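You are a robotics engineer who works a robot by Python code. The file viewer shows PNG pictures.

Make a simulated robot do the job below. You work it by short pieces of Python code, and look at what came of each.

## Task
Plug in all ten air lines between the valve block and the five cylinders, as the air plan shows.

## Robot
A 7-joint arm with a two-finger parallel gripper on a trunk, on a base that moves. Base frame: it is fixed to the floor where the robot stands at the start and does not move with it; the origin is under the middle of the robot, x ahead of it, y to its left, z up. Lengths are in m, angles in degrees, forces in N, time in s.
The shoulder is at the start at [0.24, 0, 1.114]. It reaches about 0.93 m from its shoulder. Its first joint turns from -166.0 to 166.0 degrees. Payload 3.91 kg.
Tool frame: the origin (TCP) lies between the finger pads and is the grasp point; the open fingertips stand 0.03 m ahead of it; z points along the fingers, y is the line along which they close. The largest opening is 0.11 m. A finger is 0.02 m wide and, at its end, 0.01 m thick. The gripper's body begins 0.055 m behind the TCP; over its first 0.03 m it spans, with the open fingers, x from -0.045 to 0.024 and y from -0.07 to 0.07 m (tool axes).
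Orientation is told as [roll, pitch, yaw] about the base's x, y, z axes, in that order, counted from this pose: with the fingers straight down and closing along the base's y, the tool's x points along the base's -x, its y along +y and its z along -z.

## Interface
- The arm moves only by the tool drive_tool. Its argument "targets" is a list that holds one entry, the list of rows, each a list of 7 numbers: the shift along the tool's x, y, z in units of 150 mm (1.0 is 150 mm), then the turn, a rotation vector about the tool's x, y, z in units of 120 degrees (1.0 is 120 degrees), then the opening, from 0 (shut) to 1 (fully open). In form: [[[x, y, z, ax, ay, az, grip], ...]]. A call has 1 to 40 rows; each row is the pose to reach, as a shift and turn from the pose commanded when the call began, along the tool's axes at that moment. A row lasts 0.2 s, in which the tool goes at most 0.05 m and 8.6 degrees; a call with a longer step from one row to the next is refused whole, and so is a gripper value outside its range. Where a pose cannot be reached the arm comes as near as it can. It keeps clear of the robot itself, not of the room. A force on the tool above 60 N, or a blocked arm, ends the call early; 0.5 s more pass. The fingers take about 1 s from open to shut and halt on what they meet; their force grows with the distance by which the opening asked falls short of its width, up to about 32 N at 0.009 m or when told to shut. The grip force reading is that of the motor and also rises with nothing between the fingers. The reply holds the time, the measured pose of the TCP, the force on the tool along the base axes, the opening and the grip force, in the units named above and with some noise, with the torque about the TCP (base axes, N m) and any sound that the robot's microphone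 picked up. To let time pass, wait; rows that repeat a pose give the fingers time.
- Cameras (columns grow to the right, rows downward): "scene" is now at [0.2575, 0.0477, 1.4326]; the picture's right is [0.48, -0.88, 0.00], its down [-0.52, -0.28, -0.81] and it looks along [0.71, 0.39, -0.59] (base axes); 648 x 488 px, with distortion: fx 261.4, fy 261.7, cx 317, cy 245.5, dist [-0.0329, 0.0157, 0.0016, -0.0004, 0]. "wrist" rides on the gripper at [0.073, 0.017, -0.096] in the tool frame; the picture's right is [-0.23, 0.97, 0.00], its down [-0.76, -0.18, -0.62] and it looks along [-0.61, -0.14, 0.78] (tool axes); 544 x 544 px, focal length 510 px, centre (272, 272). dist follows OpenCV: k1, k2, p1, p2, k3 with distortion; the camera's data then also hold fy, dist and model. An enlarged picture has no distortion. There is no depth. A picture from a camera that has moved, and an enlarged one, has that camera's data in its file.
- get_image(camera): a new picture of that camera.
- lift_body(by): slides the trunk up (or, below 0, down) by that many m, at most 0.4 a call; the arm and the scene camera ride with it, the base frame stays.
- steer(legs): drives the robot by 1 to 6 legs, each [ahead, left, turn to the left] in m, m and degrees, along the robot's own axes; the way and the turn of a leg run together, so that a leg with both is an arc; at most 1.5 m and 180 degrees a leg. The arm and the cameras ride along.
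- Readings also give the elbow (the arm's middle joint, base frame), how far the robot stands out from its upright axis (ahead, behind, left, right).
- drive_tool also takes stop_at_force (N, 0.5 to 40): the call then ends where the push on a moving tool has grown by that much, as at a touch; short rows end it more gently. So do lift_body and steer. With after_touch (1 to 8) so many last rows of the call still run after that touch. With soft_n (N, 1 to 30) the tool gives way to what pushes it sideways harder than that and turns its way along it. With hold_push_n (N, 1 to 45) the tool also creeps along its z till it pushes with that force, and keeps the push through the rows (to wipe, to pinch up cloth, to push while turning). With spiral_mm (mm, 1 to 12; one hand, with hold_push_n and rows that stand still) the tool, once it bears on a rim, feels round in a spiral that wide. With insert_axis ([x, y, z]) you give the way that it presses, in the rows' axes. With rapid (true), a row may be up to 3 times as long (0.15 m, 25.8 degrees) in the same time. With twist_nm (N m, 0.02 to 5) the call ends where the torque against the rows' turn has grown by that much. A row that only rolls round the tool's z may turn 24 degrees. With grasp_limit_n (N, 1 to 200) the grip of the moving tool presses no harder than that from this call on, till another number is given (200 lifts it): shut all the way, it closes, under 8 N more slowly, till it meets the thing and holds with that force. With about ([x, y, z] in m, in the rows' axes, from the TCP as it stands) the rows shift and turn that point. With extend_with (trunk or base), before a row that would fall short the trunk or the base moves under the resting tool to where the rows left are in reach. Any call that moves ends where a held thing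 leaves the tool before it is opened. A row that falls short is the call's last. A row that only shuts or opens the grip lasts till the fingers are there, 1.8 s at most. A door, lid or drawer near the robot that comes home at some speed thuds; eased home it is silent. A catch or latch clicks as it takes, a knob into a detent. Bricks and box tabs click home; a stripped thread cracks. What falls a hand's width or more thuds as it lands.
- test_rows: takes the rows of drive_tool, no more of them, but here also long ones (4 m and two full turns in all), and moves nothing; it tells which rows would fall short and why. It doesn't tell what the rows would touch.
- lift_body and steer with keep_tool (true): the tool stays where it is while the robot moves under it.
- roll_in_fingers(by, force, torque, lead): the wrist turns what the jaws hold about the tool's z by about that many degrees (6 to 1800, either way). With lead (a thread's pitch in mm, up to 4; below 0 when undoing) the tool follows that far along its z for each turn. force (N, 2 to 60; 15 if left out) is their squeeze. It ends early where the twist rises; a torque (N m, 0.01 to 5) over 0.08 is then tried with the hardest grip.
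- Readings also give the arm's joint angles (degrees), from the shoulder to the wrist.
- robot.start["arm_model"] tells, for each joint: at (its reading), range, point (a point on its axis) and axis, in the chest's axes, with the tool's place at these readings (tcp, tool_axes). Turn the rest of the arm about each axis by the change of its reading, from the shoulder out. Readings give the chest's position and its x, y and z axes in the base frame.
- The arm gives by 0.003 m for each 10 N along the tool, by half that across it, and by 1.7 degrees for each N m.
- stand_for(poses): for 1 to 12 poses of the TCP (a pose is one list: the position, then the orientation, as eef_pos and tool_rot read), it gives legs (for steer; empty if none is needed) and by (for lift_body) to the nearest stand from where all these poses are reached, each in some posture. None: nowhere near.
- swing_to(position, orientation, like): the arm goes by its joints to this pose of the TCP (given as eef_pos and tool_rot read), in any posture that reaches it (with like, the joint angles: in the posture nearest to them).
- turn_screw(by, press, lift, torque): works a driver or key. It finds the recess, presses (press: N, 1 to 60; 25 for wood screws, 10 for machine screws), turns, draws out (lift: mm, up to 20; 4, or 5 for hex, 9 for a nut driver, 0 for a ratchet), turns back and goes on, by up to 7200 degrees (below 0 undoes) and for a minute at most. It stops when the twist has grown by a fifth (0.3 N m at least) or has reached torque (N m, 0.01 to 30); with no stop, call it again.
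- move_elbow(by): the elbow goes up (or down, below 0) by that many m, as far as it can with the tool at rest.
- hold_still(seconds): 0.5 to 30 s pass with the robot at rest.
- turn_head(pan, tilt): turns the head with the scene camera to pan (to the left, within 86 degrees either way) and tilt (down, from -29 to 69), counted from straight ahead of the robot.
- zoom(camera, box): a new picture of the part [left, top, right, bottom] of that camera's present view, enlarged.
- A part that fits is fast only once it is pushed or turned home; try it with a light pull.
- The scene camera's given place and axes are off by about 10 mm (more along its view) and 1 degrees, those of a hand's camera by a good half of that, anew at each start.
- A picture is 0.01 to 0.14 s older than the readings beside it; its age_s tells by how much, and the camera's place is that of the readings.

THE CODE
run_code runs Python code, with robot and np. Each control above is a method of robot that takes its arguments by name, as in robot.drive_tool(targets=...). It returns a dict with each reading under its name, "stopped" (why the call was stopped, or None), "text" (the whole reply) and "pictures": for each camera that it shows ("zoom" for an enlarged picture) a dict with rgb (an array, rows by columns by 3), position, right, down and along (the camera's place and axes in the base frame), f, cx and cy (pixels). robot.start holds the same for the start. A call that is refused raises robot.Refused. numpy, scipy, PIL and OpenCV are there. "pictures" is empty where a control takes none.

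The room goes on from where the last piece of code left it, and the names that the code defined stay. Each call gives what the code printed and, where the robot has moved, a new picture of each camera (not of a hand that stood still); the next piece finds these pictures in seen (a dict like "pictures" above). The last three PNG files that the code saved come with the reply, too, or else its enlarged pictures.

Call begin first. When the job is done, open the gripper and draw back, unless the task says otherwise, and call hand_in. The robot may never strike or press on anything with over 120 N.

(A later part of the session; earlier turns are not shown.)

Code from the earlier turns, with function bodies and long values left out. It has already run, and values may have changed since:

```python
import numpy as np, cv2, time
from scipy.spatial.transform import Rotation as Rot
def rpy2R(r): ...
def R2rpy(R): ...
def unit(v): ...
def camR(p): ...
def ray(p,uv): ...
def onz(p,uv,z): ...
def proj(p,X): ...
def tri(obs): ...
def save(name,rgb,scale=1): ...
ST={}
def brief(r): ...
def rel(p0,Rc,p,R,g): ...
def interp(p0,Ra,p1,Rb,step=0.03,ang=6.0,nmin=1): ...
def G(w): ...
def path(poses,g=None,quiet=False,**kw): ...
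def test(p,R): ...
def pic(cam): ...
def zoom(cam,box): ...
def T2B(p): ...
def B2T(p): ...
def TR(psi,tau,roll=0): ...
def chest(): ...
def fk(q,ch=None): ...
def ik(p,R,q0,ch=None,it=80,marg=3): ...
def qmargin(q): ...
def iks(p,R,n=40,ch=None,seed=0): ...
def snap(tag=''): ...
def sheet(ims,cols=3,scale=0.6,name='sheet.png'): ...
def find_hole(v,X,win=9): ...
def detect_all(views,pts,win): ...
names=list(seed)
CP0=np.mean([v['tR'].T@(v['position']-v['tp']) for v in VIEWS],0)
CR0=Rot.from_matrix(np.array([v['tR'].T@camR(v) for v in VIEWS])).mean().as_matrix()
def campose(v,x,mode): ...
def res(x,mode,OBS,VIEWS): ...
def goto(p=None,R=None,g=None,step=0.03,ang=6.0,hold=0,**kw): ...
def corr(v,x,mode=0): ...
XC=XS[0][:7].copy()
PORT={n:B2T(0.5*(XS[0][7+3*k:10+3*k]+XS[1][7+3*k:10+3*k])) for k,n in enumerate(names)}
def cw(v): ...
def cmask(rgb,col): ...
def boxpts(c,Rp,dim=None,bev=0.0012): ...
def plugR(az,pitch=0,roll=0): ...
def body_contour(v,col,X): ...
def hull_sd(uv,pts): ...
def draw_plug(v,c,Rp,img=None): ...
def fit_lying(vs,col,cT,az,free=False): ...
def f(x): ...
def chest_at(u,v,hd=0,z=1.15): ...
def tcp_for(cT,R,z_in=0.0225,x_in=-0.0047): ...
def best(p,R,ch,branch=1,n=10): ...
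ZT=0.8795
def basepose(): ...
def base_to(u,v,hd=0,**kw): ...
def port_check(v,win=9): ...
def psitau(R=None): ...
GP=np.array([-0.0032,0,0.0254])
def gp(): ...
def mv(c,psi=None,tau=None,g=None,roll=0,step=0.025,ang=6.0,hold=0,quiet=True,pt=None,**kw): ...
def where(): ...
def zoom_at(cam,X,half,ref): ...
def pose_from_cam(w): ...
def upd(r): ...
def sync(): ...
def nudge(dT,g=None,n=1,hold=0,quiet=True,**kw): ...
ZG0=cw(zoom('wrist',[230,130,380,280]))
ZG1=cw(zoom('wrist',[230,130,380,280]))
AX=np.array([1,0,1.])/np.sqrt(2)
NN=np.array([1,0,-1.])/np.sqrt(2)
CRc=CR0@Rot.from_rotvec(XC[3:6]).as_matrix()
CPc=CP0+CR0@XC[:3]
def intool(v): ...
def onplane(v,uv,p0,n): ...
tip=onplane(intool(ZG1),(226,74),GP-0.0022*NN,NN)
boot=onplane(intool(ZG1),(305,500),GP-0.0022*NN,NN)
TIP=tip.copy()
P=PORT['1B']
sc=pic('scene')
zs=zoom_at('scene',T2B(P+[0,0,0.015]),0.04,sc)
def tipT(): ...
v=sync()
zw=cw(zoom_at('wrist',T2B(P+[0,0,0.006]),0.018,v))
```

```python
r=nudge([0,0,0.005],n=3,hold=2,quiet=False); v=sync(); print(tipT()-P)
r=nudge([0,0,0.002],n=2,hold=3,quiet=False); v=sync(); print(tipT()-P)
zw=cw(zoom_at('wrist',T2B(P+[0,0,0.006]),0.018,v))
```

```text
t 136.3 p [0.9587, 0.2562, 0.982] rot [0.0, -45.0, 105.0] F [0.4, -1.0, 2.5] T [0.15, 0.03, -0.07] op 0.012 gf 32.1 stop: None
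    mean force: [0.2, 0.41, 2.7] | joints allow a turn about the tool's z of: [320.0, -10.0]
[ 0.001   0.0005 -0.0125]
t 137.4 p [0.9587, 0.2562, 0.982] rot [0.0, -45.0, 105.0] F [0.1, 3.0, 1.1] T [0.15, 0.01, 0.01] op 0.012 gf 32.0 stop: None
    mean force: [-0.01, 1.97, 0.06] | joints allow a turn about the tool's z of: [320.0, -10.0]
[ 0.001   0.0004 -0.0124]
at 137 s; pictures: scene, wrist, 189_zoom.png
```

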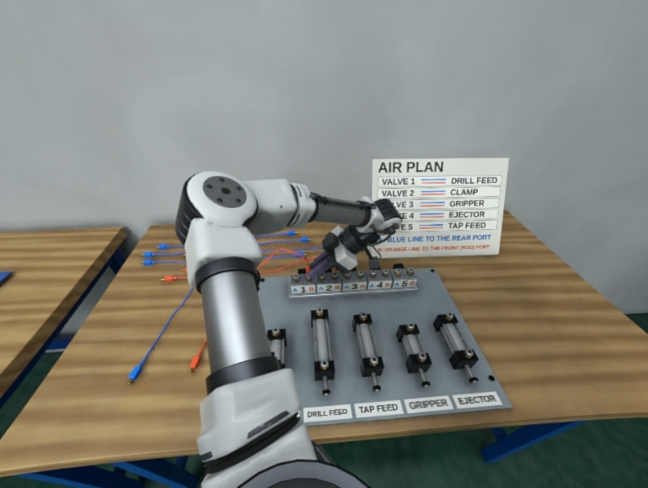

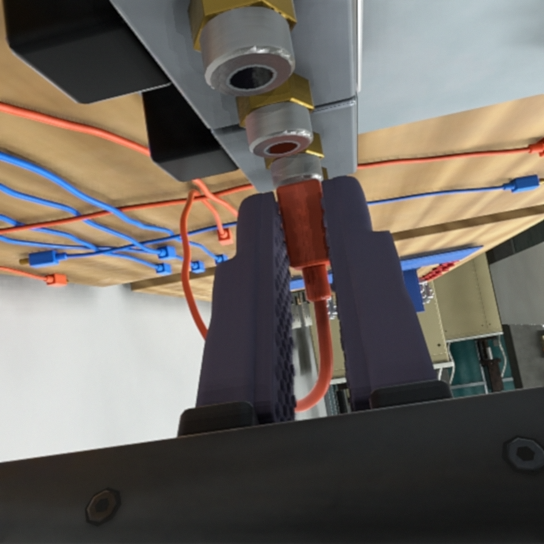

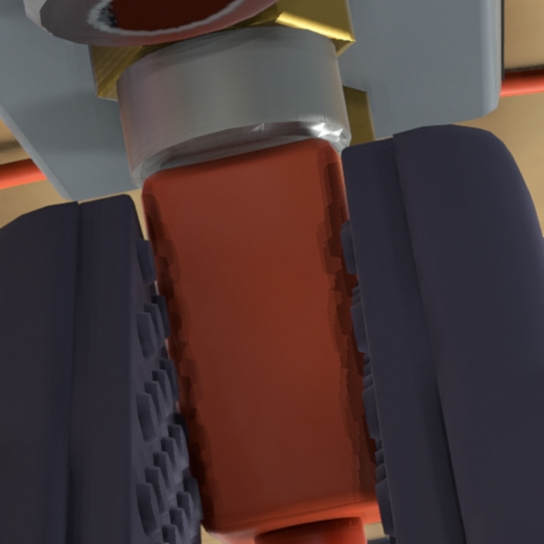

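```python
r=nudge([0,0,0.002],n=2,hold=3,quiet=False); v=sync(); print(tipT()-P)
r=nudge([0,0,-0.0015],n=1,hold=1); 
r=nudge([0,0,0],g=G(0.020),hold=2,quiet=False); v=sync()
d=B2T(-ST['R'][:,2]); r=nudge(d*0.03,n=3); r=nudge(d*0.02+[0,0,0.06],n=3); v=sync(); where()
sc=pic('scene'); zs=zoom_at('scene',T2B(P+[0,0.05,0.015]),0.12,sc)
```

```text
t 138.5 p [0.959, 0.2559, 0.9823] rot [0.0, -44.6, 104.8] F [-1.9, 1.4, -7.1] T [-0.05, 0.05, 0.02] op 0.012 gf 32.6 stop: None
    mean force: [-1.06, 1.6, -5.69] | joints allow a turn about the tool's z of: [320.0, -10.0]
[ 0.0011  0.0006 -0.0117]
t 140.4 p [0.9582, 0.2568, 0.9827] rot [-0.2, -44.7, 104.9] F [0.0, 0.4, -0.1] T [0.01, 0.0, -0.02] op 0.0199 gf 0.0 stop: None
    mean force: [-0.5, 0.22, -0.52] | joints allow a turn about the tool's z of: [320.0, -10.0]
gp [ 0.9905 -0.0103  1.0608] psi,tau [270.1 -44.6] q [-20.2, 118.2, 106.6, 93.1, -99.3, -114.4, -153.4] elbow [0.81 0.13 1.31] F [0.4 1.5 0.6] op 0.0199 0.0
at 142 s; pictures: scene, wrist, 200_zoom.png
```

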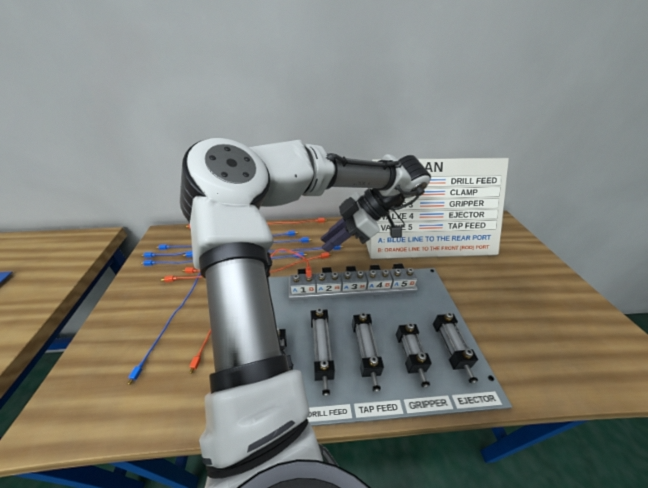

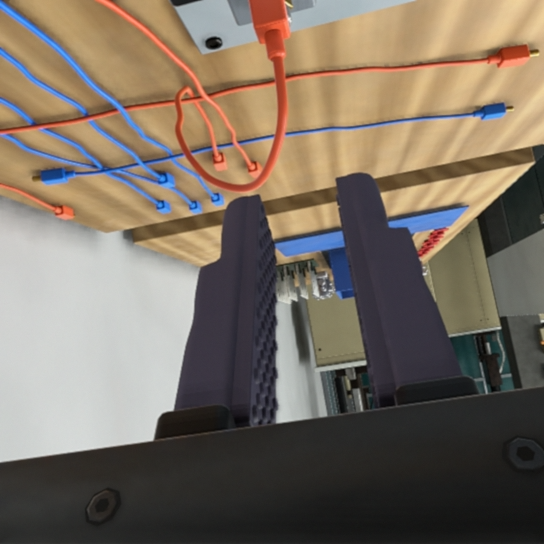

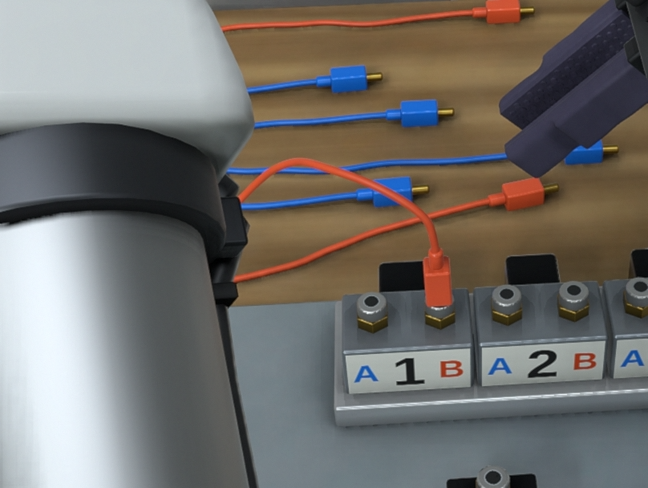

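```python
mv([1.0,0.03,1.10],270,-10); mv([1.04,0.2,1.10],180,0); mv([1.08,0.36,1.05],90,40,g=G(0.06)); where()
v=sync(); save('a.png',v['rgb'],1.5)
```

```text
gp [1.0796 0.3606 1.0506] psi,tau [89.8 40. ] q [-53.4, 110.2, 103.2, 76.4, -75.3, -96.4, 70.4] elbow [0.73 0.3  1.26] F [ 0.1  0.4 -0.6] op 0.0597 0.0
at 151 s; pictures: scene, wrist, a.png
```

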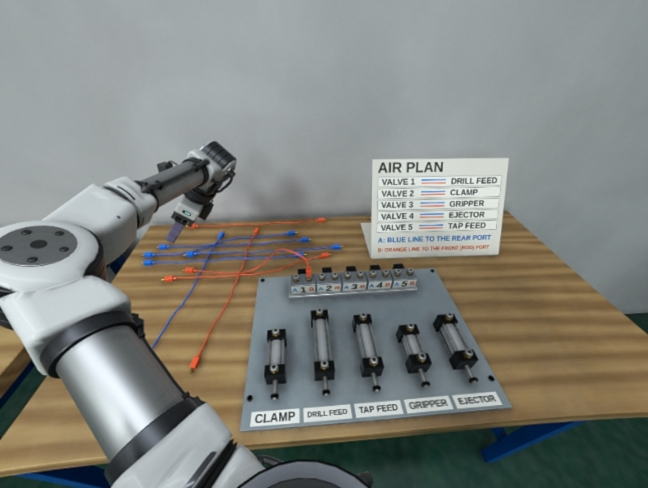

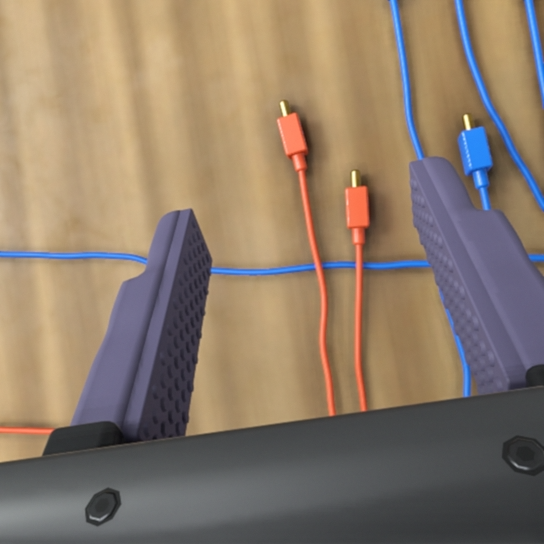

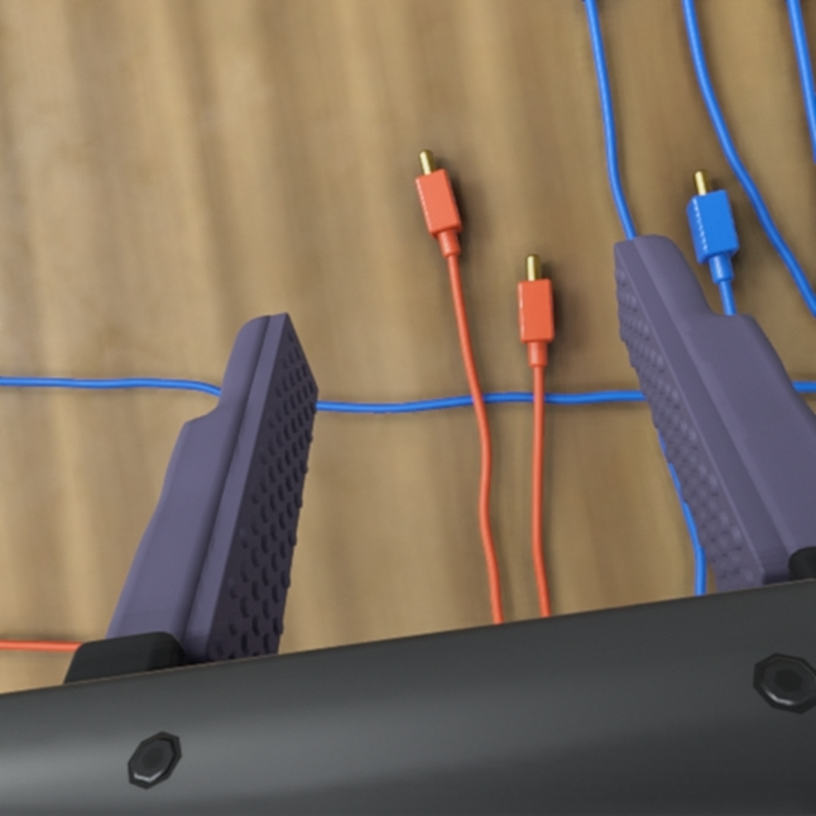

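```python
lib = r'''
ZC=ZT+0.0064
def aim(col,cT,az,zh=0.955,tau=45,show='a.png',half=0.04):
    mv([cT[0],cT[1],max(zh,min(gp()[2],1.0))],az,tau,g=G(0.045))
    mv([cT[0],cT[1],zh],az,tau,hold=1); v=sync()
    z=cw(zoom_at('wrist',T2B([cT[0],cT[1],ZC]),half,v))
    c,Rp,az2,e=fit_lying([z],col,[cT[0],cT[1],ZC],az); c2=B2T(c)
    print('plug',c2,'az %.1f fit %.2f mm'%(az2,e))
    ST['aimimg']=draw_plug(z,c,Rp)
    if show: save(show,ST['aimimg'])
    return c2,az2
def inhand(col):
    z=cw(zoom('wrist',[230,130,380,280])); t=intool(z)
    m=cmask(z['rgb'],col).astype(np.uint8); m=cv2.morphologyEx(m,cv2.MORPH_OPEN,np.ones((15,15),np.uint8))
    n,lab,st,cen=cv2.connectedComponentsWithStats(m); l=lab[330,275]
    if l==0: l=1+np.argmax(st[1:,4])
    ys,xs=np.nonzero(lab==l); D=np.c_[(xs-t['cx'])/t['f'],(ys-t['cy'])/t['f'],np.ones(len(xs))]@CRc.T
    p0=GP+(-0.0022+0.0060)*NN; Q=CPc+D*(((p0-CPc)@NN)/(D@NN))[:,None]-GP
    a=Q@AX; y=Q[:,1]
    mid=(a>-0.002)&(a<0.008); yc=0.5*(np.percentile(y[mid],1)+np.percentile(y[mid],99))
    af=np.percentile(a[np.abs(y-yc)<0.004],99.7)
    fr=(a>af-0.004)&(a<af-0.002)&(np.abs(y-yc)<0.009); yl,yr=np.percentile(y[fr],[1,99])
    tip=GP+(af+0.0117)*AX-0.0022*NN+np.array([0,(yl+yr)/2,0])
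    print('in hand: front %.1f mm, y %.1f, width %.1f, tip px'%(af*1e3,(yl+yr)/2*1e3,(yr-yl)*1e3),proj(t,tip).round(0))
    im=z['rgb'].copy(); cv2.circle(im,tuple(int(q) for q in proj(t,tip)),4,(0,255,0),-1); ST['handimg']=im
    return tip
def grab(col,cT,az,op=0.023,side=0.0,lift=0.03):
    global TIP
    a=np.array([np.cos(np.radians(az)),np.sin(np.radians(az)),0]); s=np.array([-a[1],a[0],0])
    c=np.array(cT)-a*0.0015+s*side
    mv([c[0],c[1],0.912],az,45,g=G(op),hold=2); sync()
    mv([c[0],c[1],0.897],az,45,hold=1,step=0.008); v=sync(); ST['preimg']=v['rgb']
    r=mv([c[0],c[1],0.883],az,45,step=0.0016,stop_at_force=3); sync(); zt=gp()[2]; print('touch at',gp(),bool(r['stopped']))
    if zt>0.8905 or not r['stopped']:
        print('!! odd touch height'); return False
    nudge([0,0,0.0005]); r=nudge([0,0,0],g=0.0,hold=2); print('opening',r['opening'],r['gripper_force'])
    if not 0.0112<r['opening']<0.0132: print('!! odd opening'); return False
    sync(); r=nudge([0,0,lift],n=3); v=sync(); TIP=inhand(col)
    sheet([ST['aimimg'],ST['handimg']],cols=2,scale=0.7,name='a.png')
    return True
_path=path
def path(poses,g=None,quiet=False,**kw):
    if g is None: g=ST['g']
    ST['g']=g; r=None
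    for i in range(0,len(poses),40):
        p0,Rc=ST['p'],ST['R']
        r=upd(robot.drive_tool(targets=[[rel(p0,Rc,p,R,g) for p,R in poses[i:i+40]]],**kw))
        if 'heard' in r: print('   heard:',r['heard'])
        if r['stopped']: break
    if not quiet or (r['stopped'] and 'as much as was asked' not in r['stopped']): brief(r)
    return r
'''
open('lib6.py','w').write(lib); exec(lib)
c0=B2T(onz(v,(357,207),0.888)); t0_=B2T(onz(v,(355,172),0.886)); b0_=B2T(onz(v,(359,243),0.886)); az=np.degrees(np.arctan2(*(t0_-b0_)[1::-1])); print(c0,az)
cT,az=aim('o',c0,az); where()
ok=grab('o',cT,az); where()
```

```text
[1.1004 0.3864 0.888 ] 82.86707442174553
plug [1.1006 0.3865 0.8859] az 82.0 fit 0.48 mm
gp [1.1014 0.3855 0.9542] psi,tau [83.2 45.2] q [-52.8, 101.9, 109.7, 77.0, -62.8, -87.6, 69.4] elbow [0.74 0.31 1.21] F [ 0.3  0.  -0.2] op 0.0451 0.0
touch at [1.0996 0.3854 0.887 ] True
opening 0.0118 32.1
in hand: front 12.9 mm, y -0.9, width 11.5, tip px [236.  98.]
gp [1.0992 0.3845 0.9194] psi,tau [81.8 45.1] q [-53.0, 98.4, 111.0, 77.5, -59.4, -85.5, 68.0] elbow [0.74 0.31 1.19] F [-0.3 -1.1  0.1] op 0.0118 32.5
at 160 s; pictures: scene, wrist, a.png
```

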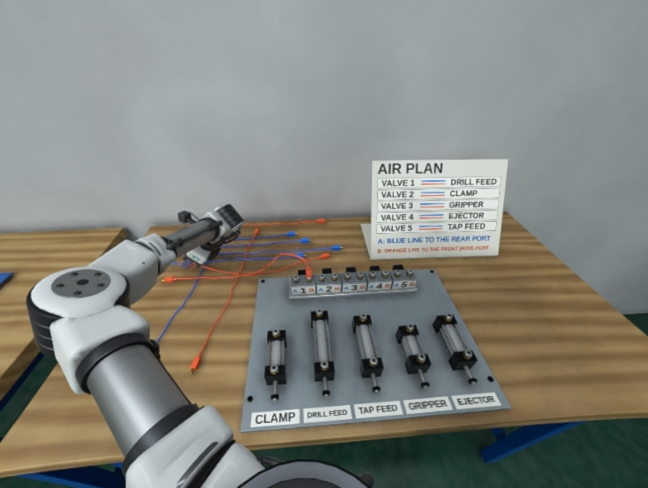

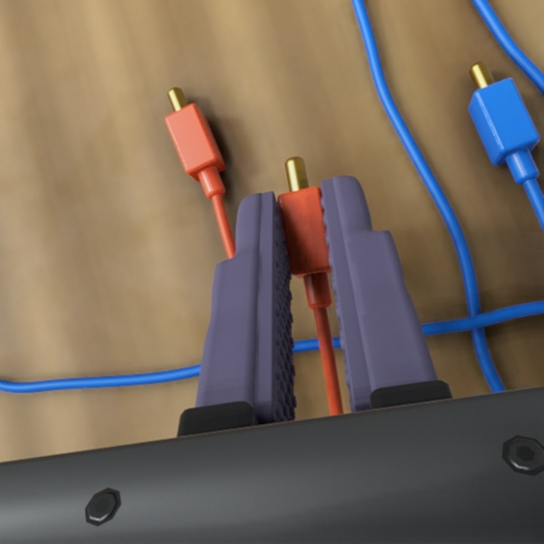

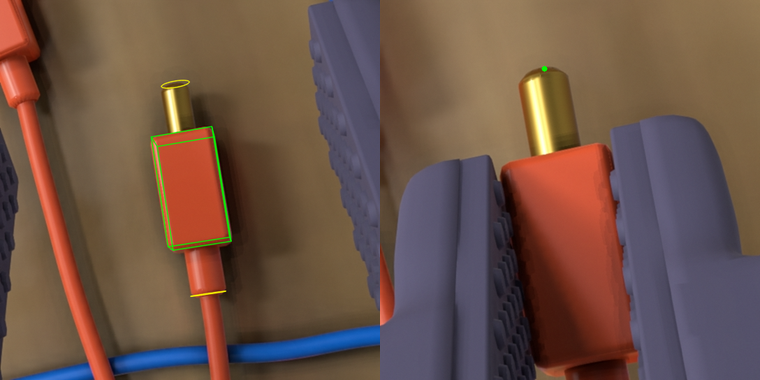

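```python
mv([1.05,0.30,0.99],90,40); mv([0.92,0.22,1.02],130,15); where()
r=base_to(0.08,0.0,keep_tool=True); where()
mv([0.82,0.10,1.03],170,-25); where()
P=PORT['Df']; mv(P+[0,0,0.04],180,-45,pt=TIP); where()
```

```text
gp [0.92   0.2179 1.0201] psi,tau [130.3  15.1] q [-70.2, 105.1, 87.1, 106.9, -102.5, -103.2, 13.1] elbow [0.65 0.37 1.25] F [-0.   1.1  0.7] op 0.0117 32.1
base [ 0.077  0.    -0.119] None
gp [0.9176 0.2177 1.0198] psi,tau [130.3  15. ] q [-44.0, 101.8, 94.7, 56.7, -93.2, -104.6, 38.7] elbow [0.59 0.22 1.22] F [ 0.1  0.2 -0.6] op 0.0117 31.3
gp [0.8193 0.0995 1.0311] psi,tau [170.1 -25.2] q [-76.1, 96.1, 79.9, 118.3, -86.5, -74.8, -34.6] elbow [0.44 0.34 1.2 ] F [-0.1 -0.2 -0.4] op 0.0117 32.0
gp [0.7604 0.0113 1.009 ] psi,tau [179.7 -44.6] q [-75.2, 93.0, 86.4, 145.6, -51.6, -76.3, -75.5] elbow [0.44 0.34 1.17] F [ 0.7 -0.2 -0.5] op 0.0117 31.8
at 173 s; pictures: scene, wrist
```

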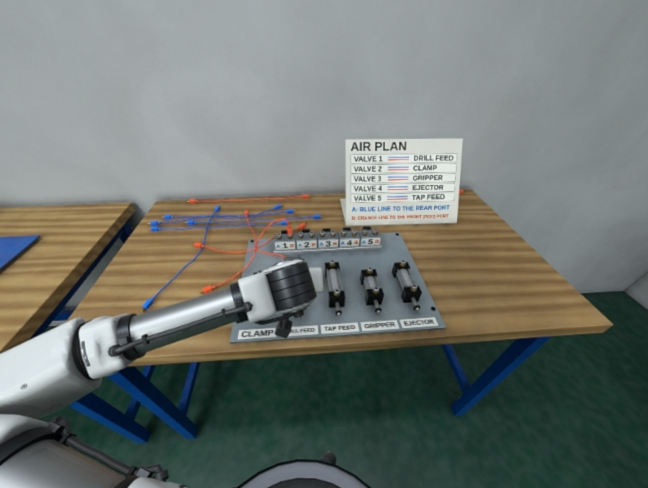

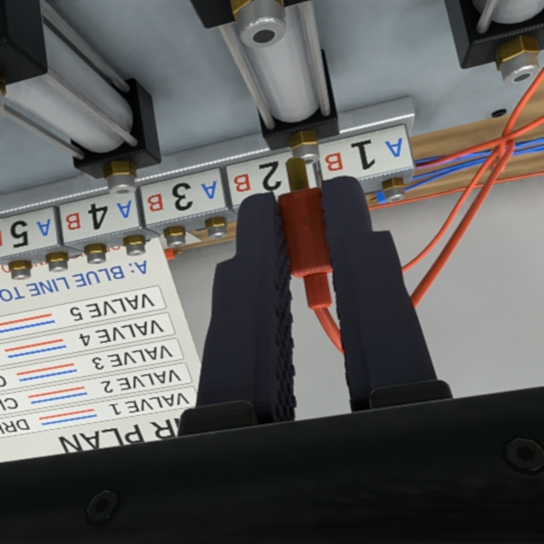

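```python
z1=zoom('scene',[170,185,330,305]); z2=zoom('scene',[225,205,325,280])
```

```text
at 173 s; pictures: 230_zoom.png, 231_zoom.png
```

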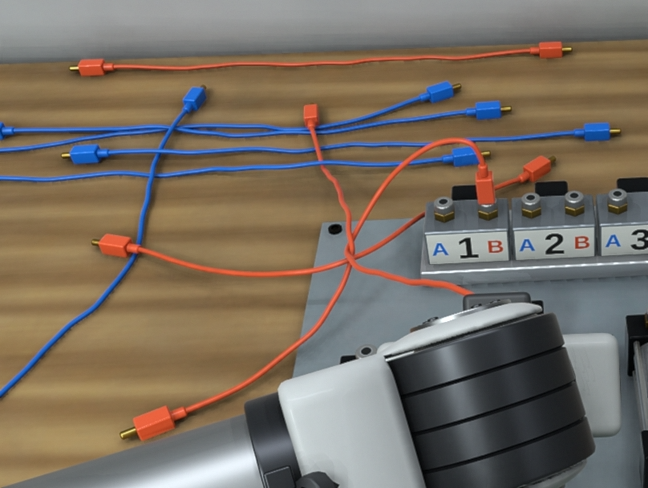

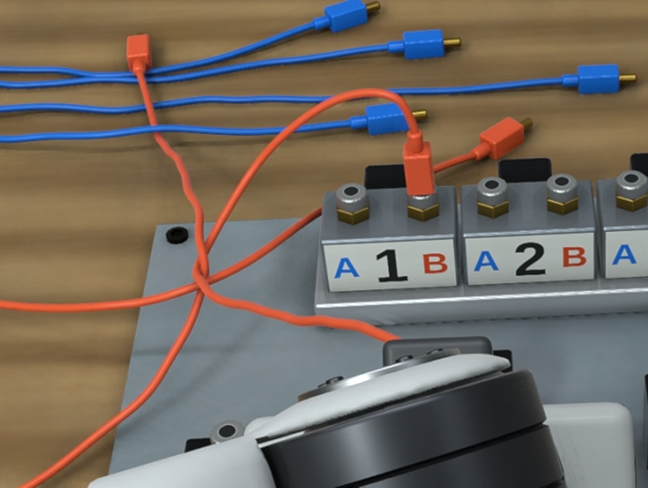

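```python
lib = r'''
def tipT(): return B2T(ST['p']+ST['R']@TIP)
def see_hole(P,v):
    z=cw(zoom_at('wrist',T2B(P+[0,0,0.005]),0.018,v)); uv=proj(z,T2B(P))
    t=np.linspace(0,2*np.pi,40,endpoint=False)
    ring=lambda rad,dz=0:proj(z,T2B(P)+np.c_[rad*np.cos(t),rad*np.sin(t),np.full(40,dz)])-uv
    g=cv2.GaussianBlur(z['rgb'].astype(np.float32).mean(2),(0,0),1.2)
    gx=cv2.Sobel(g,cv2.CV_32F,1,0);gy=cv2.Sobel(g,cv2.CV_32F,0,1)
    K=np.zeros((201,201),np.float32)
    for rad,wt in((0.0030,-1),(0.0041,1)):
        k=np.zeros_like(K); cv2.polylines(k,[np.round((ring(rad)+100)*8).astype(np.int32)],True,1.0,3,cv2.LINE_8,3); K+=wt*k/k.sum()
    sc=cv2.filter2D(np.log(g+10),-1,K); W=50
    x0,y0=int(uv[0]),int(uv[1]); xa,ya=max(x0-W,0),max(y0-W,0); sub=sc[ya:y0+W+1,xa:x0+W+1]
    j,i=np.unravel_index(sub.argmax(),sub.shape); h=np.array([i+xa,j+ya],float)
    n=ST['R']@NN; n[2]=0; n=unit(n)
    o,d=ray(z,h); Q=B2T(o+d*((T2B(P)-o)@n)/(d@n))
    im=z['rgb'].copy(); cv2.polylines(im,[np.round((ring(0.0036)+h)*8).astype(np.int32)],True,(0,255,0),1,cv2.LINE_AA,3)
    tp=ST['p']+ST['R']@TIP; a=proj(z,tp); b=proj(z,tp-[0,0,tipT()[2]-Q[2]])
    cv2.line(im,tuple(int(q) for q in a),tuple(int(q) for q in b),(255,255,0),1,cv2.LINE_AA)
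    ST['holeimg']=im
    return Q,float(sub.max())
def align(name,psi,tau=-45):
    P=PORT[name]
    sync(); mv(P+[0,0,0.009],psi,tau,pt=TIP,step=0.01,hold=1); v=sync()
    Q,sc=see_hole(P,v); d=Q-tipT(); print(name,'hole-P',(Q-P)*1e3,'score %.2f'%sc,'hole-tip',d*1e3)
    ST['Q']=Q; ST['d']=d; ST['port']=name
    save('a.png',ST['holeimg']); return sc
def seat(depth=0.0):
    "from the aligned hover: enter, and report"
    d=ST['d']; nudge([d[0],d[1],d[2]+0.004],hold=1,n=1); sync()
    r=nudge([0,0,-0.0165],n=11,stop_at_force=5); sync(); e=tipT()-ST['Q']; print('first stop',e*1e3,bool(r['stopped']),B2T(r['force']).round(1))
    return -e[2]
def home():
    e=tipT()-ST['Q']
    r=nudge([0,0,-(0.0185+e[2])],n=10,stop_at_force=22); sync(); e=tipT()-ST['Q']; F=B2T(r['force'])
    print('pushed',e*1e3,F.round(1),r['stopped'] is not None); snap_='snap' in r['text']
    return snap_,F[2]
def pulltest(Fz):
    r=nudge([0,0,max(Fz,0)/2300],n=2,hold=2); sync(); f=r['mean force'][2]; z0=tipT()[2]
    for i in range(4):
        if f<-2.5: break
        r=nudge([0,0,min(0.002,(f+4.0)/2300)],hold=2); sync(); f=r['mean force'][2]
    print('pull %.1f N, rose %.1f mm'%(f,(tipT()[2]-z0)*1e3))
    z=zoom('wrist',[230,110,380,260]); ST['seatimg']=z['rgb']
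    ok=f<-2.5 and tipT()[2]-z0<0.002
    if ok: nudge([0,0,f/2300],hold=1); sync()
    return ok
def letgo(op=0.019,back=0.03,up=0.06):
    nudge([0,0,0],g=G(op),hold=1); sync()
    d=B2T(-ST['R'][:,2]); nudge(d*back,n=3); r=nudge(d*0.015+[0,0,up],n=3); sync()
'''
open('lib7.py','w').write(lib); exec(lib)
r=base_to(0.04,0.0,keep_tool=True); where()
align('Df',180); where()
```

```text
base [ 0.041 -0.002 -0.119] None
gp [0.762  0.0115 1.0065] psi,tau [179.4 -44.9] q [-72.1, 93.3, 86.7, 139.3, -51.9, -74.1, -73.2] elbow [0.42 0.33 1.17] F [ 0.4  0.6 -0.4] op 0.0117 31.3
Df hole-P [-0.0001  0.0793 -1.3248] score 0.47 hole-tip [ 0.1555  0.008  -9.0826]
gp [0.7615 0.0098 0.9763] psi,tau [180.1 -44.9] q [-71.4, 90.1, 91.6, 139.3, -45.9, -74.0, -74.9] elbow [0.43 0.33 1.15] F [-0.3  0.6  0.1] op 0.0117 32.1
at 176 s; pictures: scene, wrist, a.png
```

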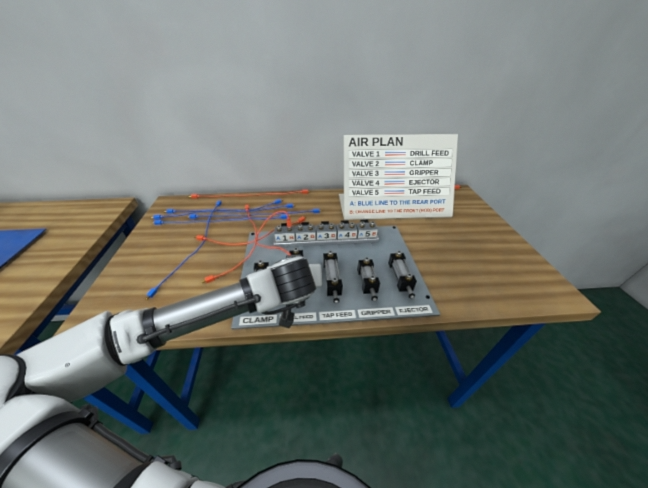

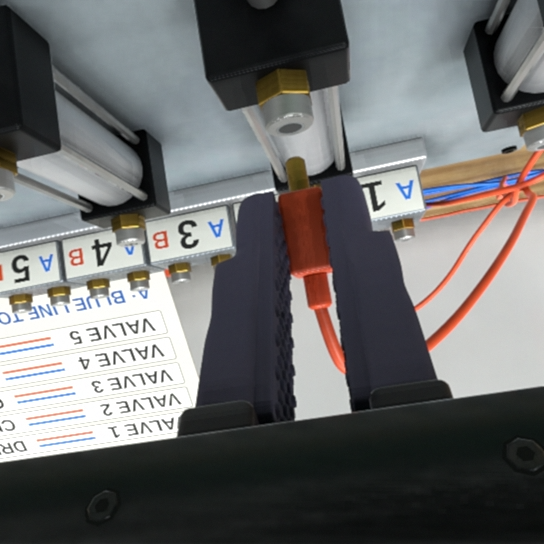

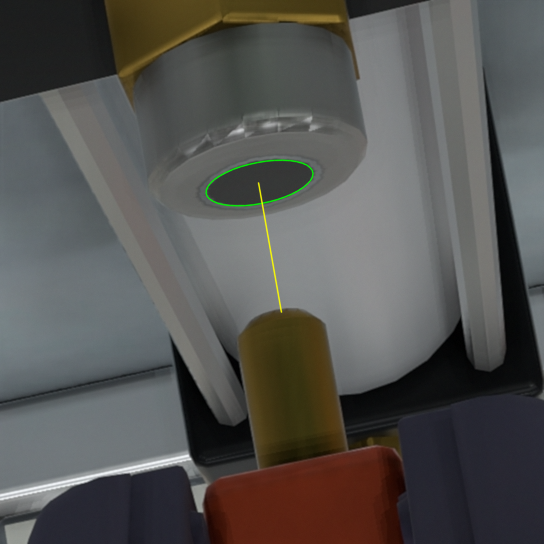

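```python
DONE=['1B']
def finish(op=0.019):
    dep=seat()
    if dep<0.004:
        print('!! on the rim'); save('a.png',zoom('wrist',[230,110,380,260])['rgb']); return False
    sn,Fz=home()
    if not sn:
        print('!! no snap'); save('a.png',zoom('wrist',[230,110,380,260])['rgb']); return False
    ok=pulltest(Fz); sheet([ST['holeimg'],ST['seatimg']],cols=2,scale=0.6,name='a.png')
    if ok: letgo(op); DONE.append(ST['port']); print('done',DONE)
    return ok
finish()
```

```text
first stop [ 0.4792  0.8834 -4.6262] True [-0.3  0.4 -0.2]
   heard: snap
pushed [  0.9788  -0.1118 -10.6411] [-1.4  4.7 18.4] False
pull -4.8 N, rose -0.1 mm
done ['1B', 'Df']
at 187 s; pictures: scene, wrist, a.png
```

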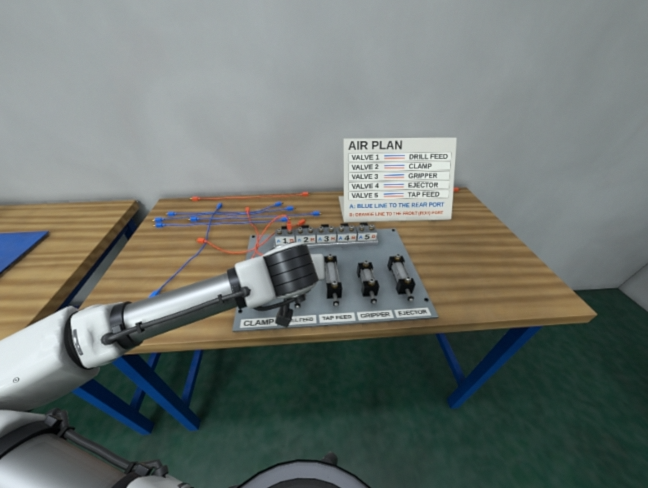

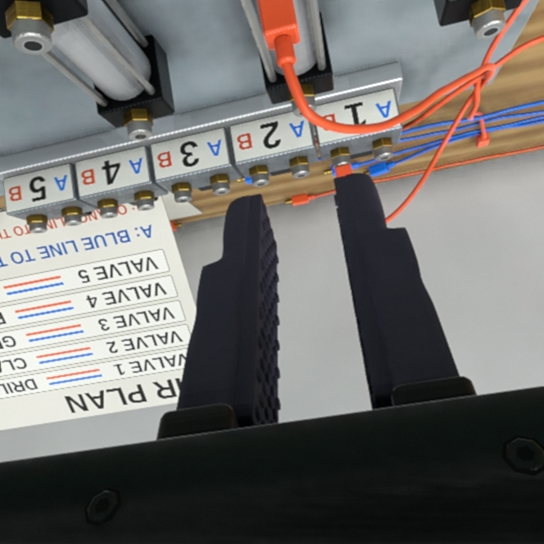

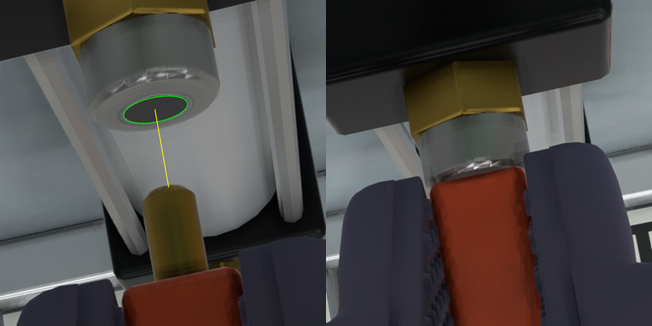

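```python
mv([0.78,0.05,1.13],170,-10); mv([0.85,0.15,1.13],100,20,g=1.0)
r=base_to(0.24,0.08,keep_tool=True)
mv([1.0,0.15,1.12],20,38); where()
v=sync(); save('a.png',v['rgb'],1.3); z=cw(zoom_at('wrist',T2B([0.99,0.16,0.90]),0.05,v)); save('b.png',z['rgb'])
```

```text
base [ 0.235  0.08  -0.119] None
gp [1.0005 0.149  1.1203] psi,tau [19.9 38.1] q [-66.1, 104.0, 73.9, 119.9, -73.3, -87.2, 104.2] elbow [0.64 0.38 1.25] F [ 0.2 -0.3 -0.2] op 0.1101 0.1
at 199 s; pictures: scene, wrist, a.png, b.png
```

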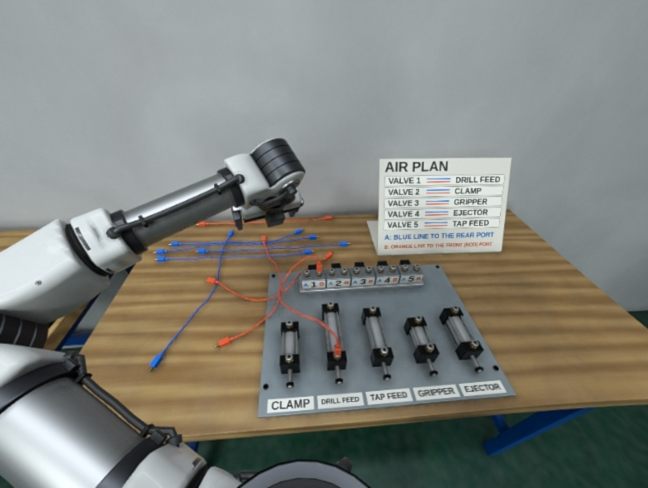

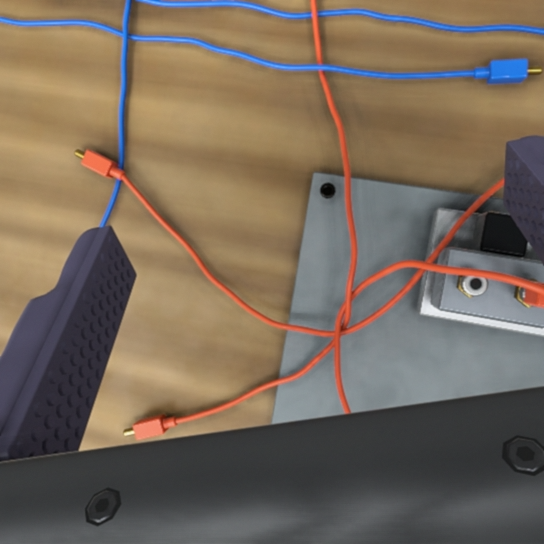

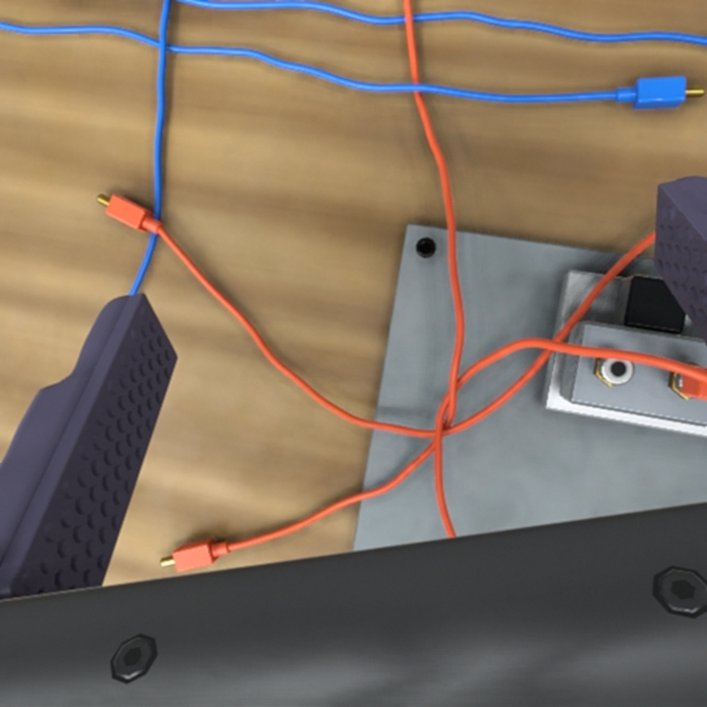

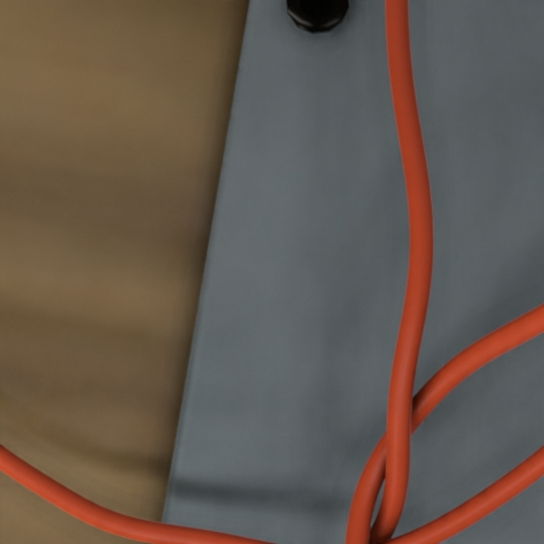

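```python
z=zoom('wrist',[295,275,395,375]); z2=zoom('scene',[255,270,325,323]); z3=zoom('wrist',[100,0,360,260])
```

```text
at 199 s; pictures: 264_zoom.png, 265_zoom.png, 266_zoom.png
```

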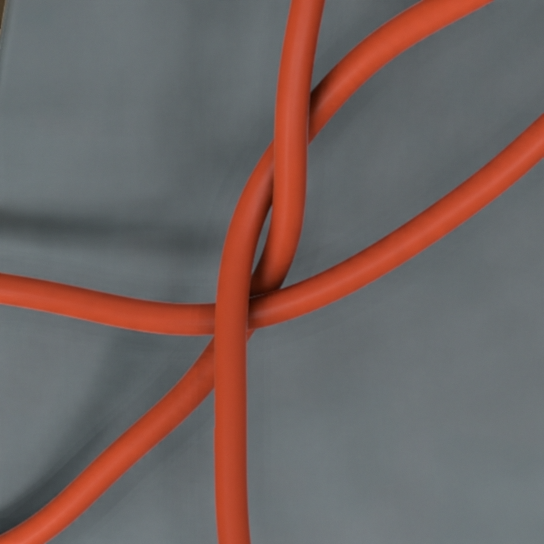

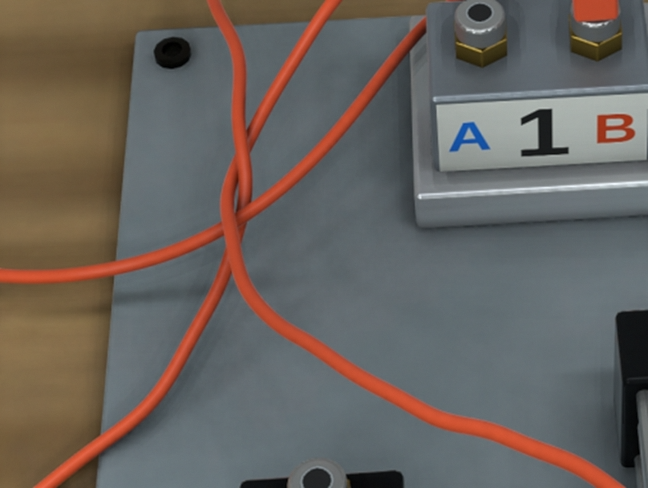

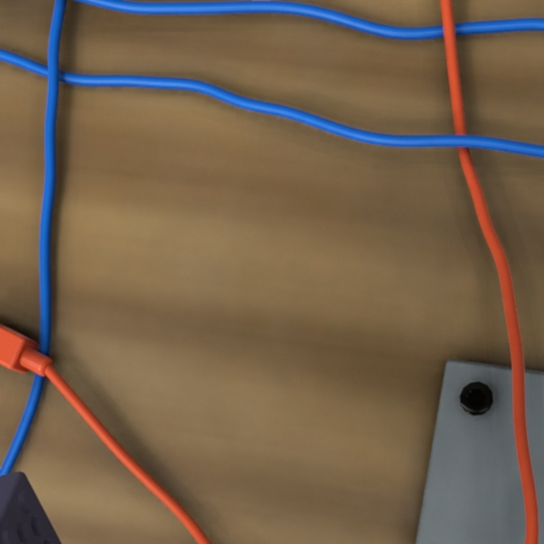

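```python
def guess(v,tip,boot,z=0.886):
    t=B2T(onz(v,tip,z));b=B2T(onz(v,boot,z)); az=np.degrees(np.arctan2(t[1]-b[1],t[0]-b[0])); c=(t+b)/2
    print('guess',c,round(az,1),'len %.3f'%np.linalg.norm(t-b)); return c,az
c0,az=guess(v,(76,152),(122,175))
mv([c0[0],c0[1],1.08],az,40)
cT,az=aim('o',c0,az); where()
```

```text
guess [1.0363 0.3422 0.886 ] 73.1 len 0.043
plug [1.037  0.3424 0.8859] az 71.2 fit 0.48 mm
gp [1.04   0.3422 0.9559] psi,tau [73.3 44.7] q [-59.8, 95.7, 100.1, 97.0, -52.8, -95.8, 68.5] elbow [0.69 0.37 1.18] F [ 0.1  1.1 -0.1] op 0.0453 0.0
at 205 s; pictures: scene, wrist, a.png
```

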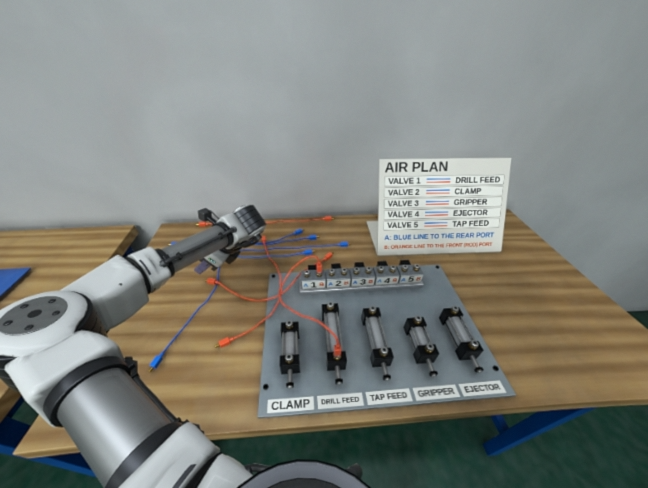

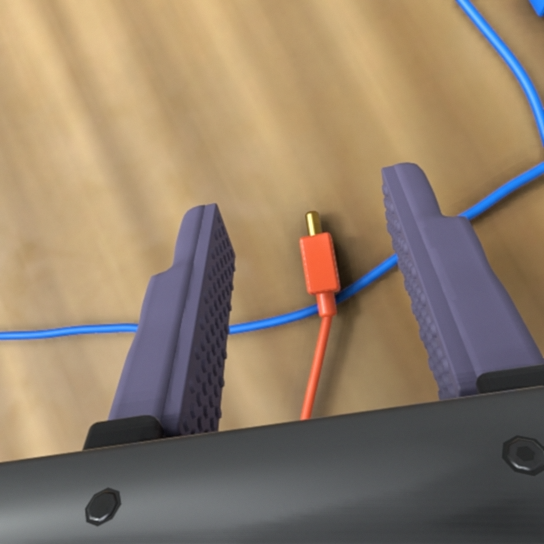

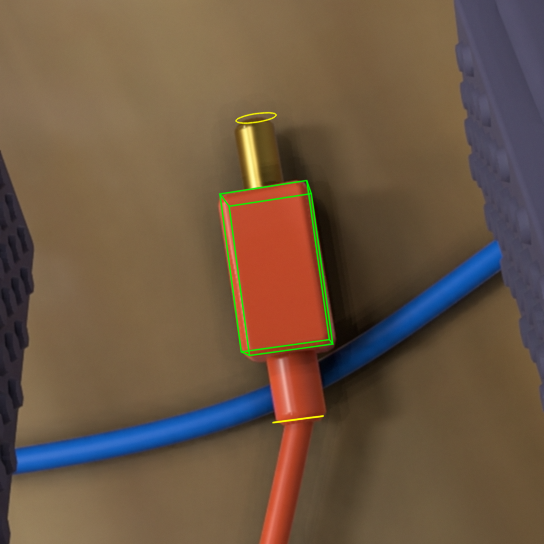

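```python
a=np.array([np.cos(np.radians(az)),np.sin(np.radians(az)),0])
ok=grab('o',cT+a*0.005,az,op=0.021); where()
if ok:
    r=mv([1.02,0.40,0.97],80,50,stop_at_force=5); print(r['stopped'])
    r=mv([1.0,0.48,1.05],85,55,stop_at_force=5); print(r['stopped']); where()
```

```text
touch at [1.0394 0.3456 0.888 ] True
opening 0.0116 32.0
in hand: front 8.9 mm, y -0.9, width 11.0, tip px [243. 145.]
gp [1.0382 0.3446 0.9184] psi,tau [71.5 44.9] q [-60.3, 94.6, 103.1, 97.8, -50.6, -92.5, 67.3] elbow [0.68 0.37 1.16] F [ 0.5  0.3 -0.1] op 0.0116 31.9
None
None
gp [1.0027 0.4814 1.0494] psi,tau [85.1 54.7] q [-67.8, 105.4, 99.6, 90.6, -53.1, -96.9, 73.3] elbow [0.64 0.39 1.24] F [0.9 0.4 0.2] op 0.0116 32.3
at 220 s; pictures: scene, wrist, a.png
```

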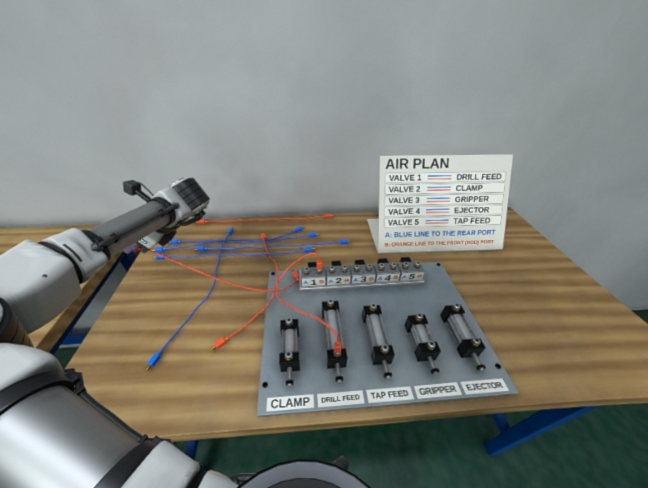

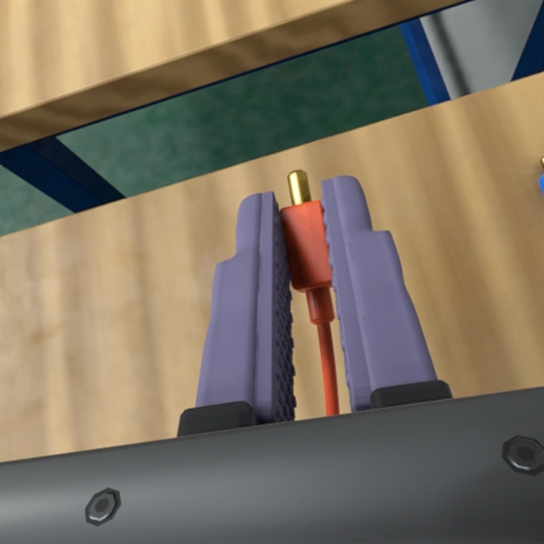

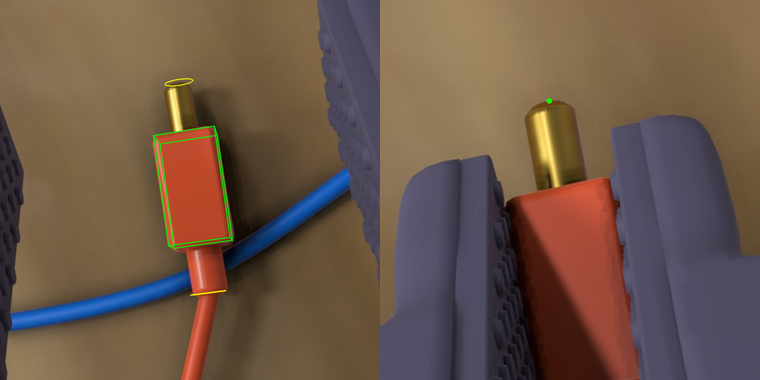

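```python
r=mv([0.98,0.54,1.13],85,65,stop_at_force=4); print(r['stopped']); where()
z=zoom('scene',[190,220,360,370])
```

```text
None
gp [0.9791 0.5426 1.1302] psi,tau [84.9 65.1] q [-73.5, 112.0, 99.5, 91.2, -48.2, -94.3, 77.8] elbow [0.6  0.39 1.28] F [-0.6 -1.4 -0.9] op 0.0116 32.2
at 224 s; pictures: scene, wrist, 289_zoom.png
```

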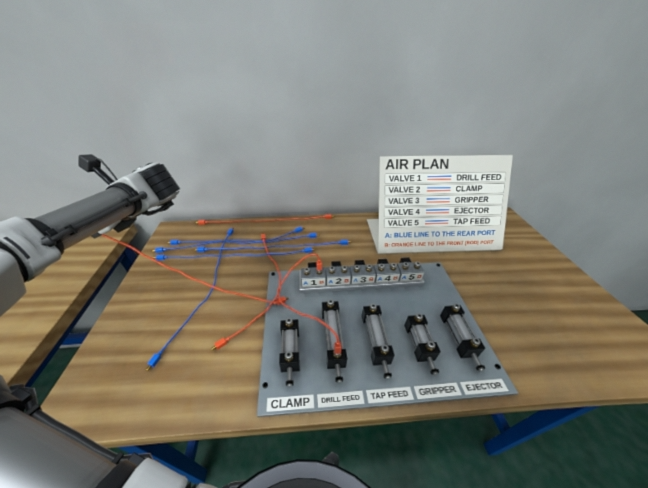

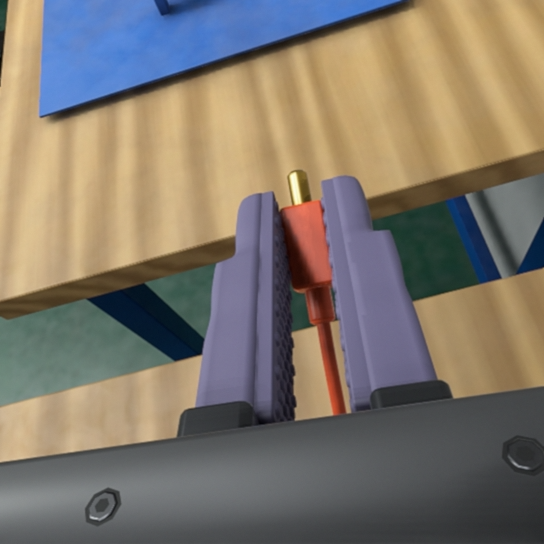

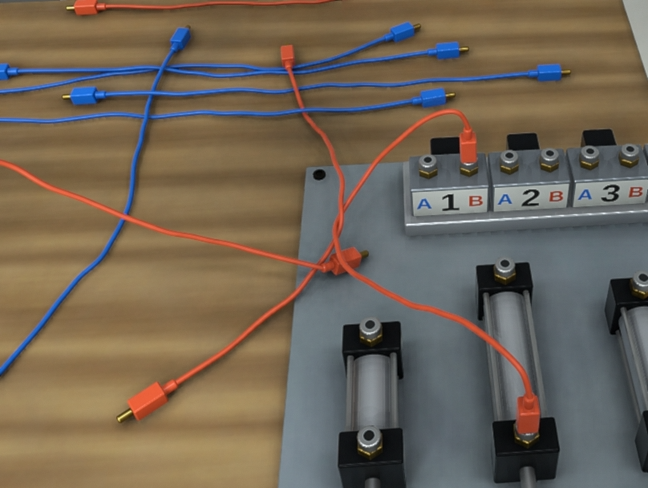

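```python
r=mv([0.97,0.60,1.17],85,70,stop_at_force=4); print(r['stopped']); where()
z=zoom('scene',[190,220,360,370])
```

```text
None
gp [0.9679 0.5991 1.1707] psi,tau [84.9 69.7] q [-76.5, 110.3, 95.9, 86.2, -41.1, -91.4, 85.0] elbow [0.59 0.4  1.27] F [-0.2 -0.6  0.2] op 0.0116 32.1
at 228 s; pictures: scene, wrist, 292_zoom.png
```

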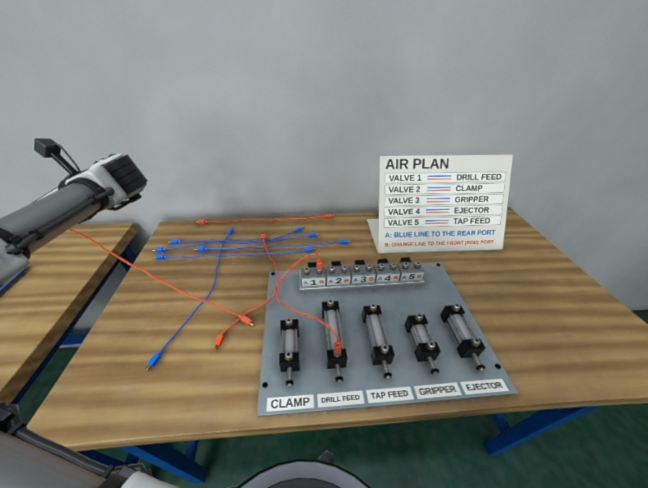

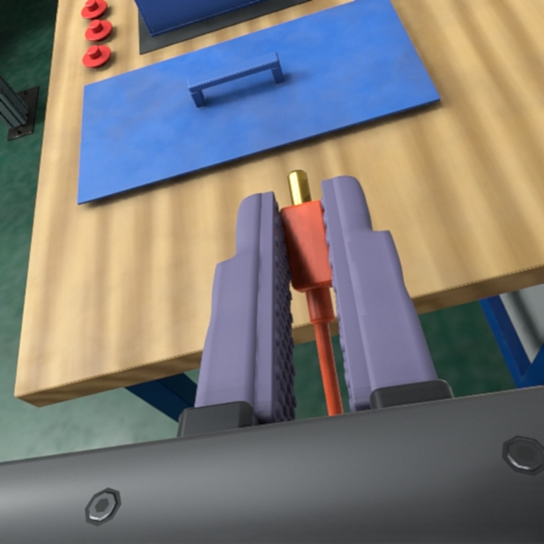

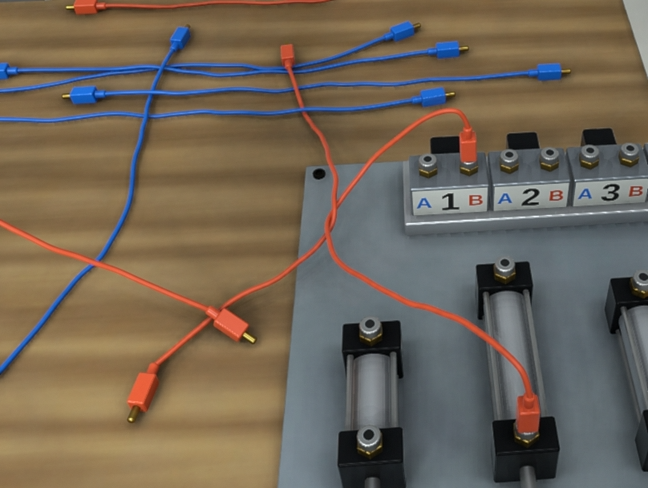

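```python
r=mv([0.94,0.45,1.32],60,80); where()
r=mv([0.90,0.32,1.47],25,90); where()
upd(robot.hold_still(seconds=2))
upd(robot.turn_head(pan=0,tilt=30))
```

```text
gp [0.9402 0.4483 1.3175] psi,tau [60.1 80.3] q [-89.3, 110.3, 68.2, 115.0, -37.1, -93.8, 99.5] elbow [0.51 0.41 1.28] F [-0.6  0.2  0. ] op 0.0116 32.4
gp [0.8985 0.3194 1.4716] psi,tau [24.8 90.3] q [-97.0, 106.9, 39.0, 120.4, -56.5, -71.8, 121.0] elbow [0.46 0.42 1.27] F [ 0.5  0.2 -0.7] op 0.0116 31.8
at 237 s; pictures: scene, wrist
```

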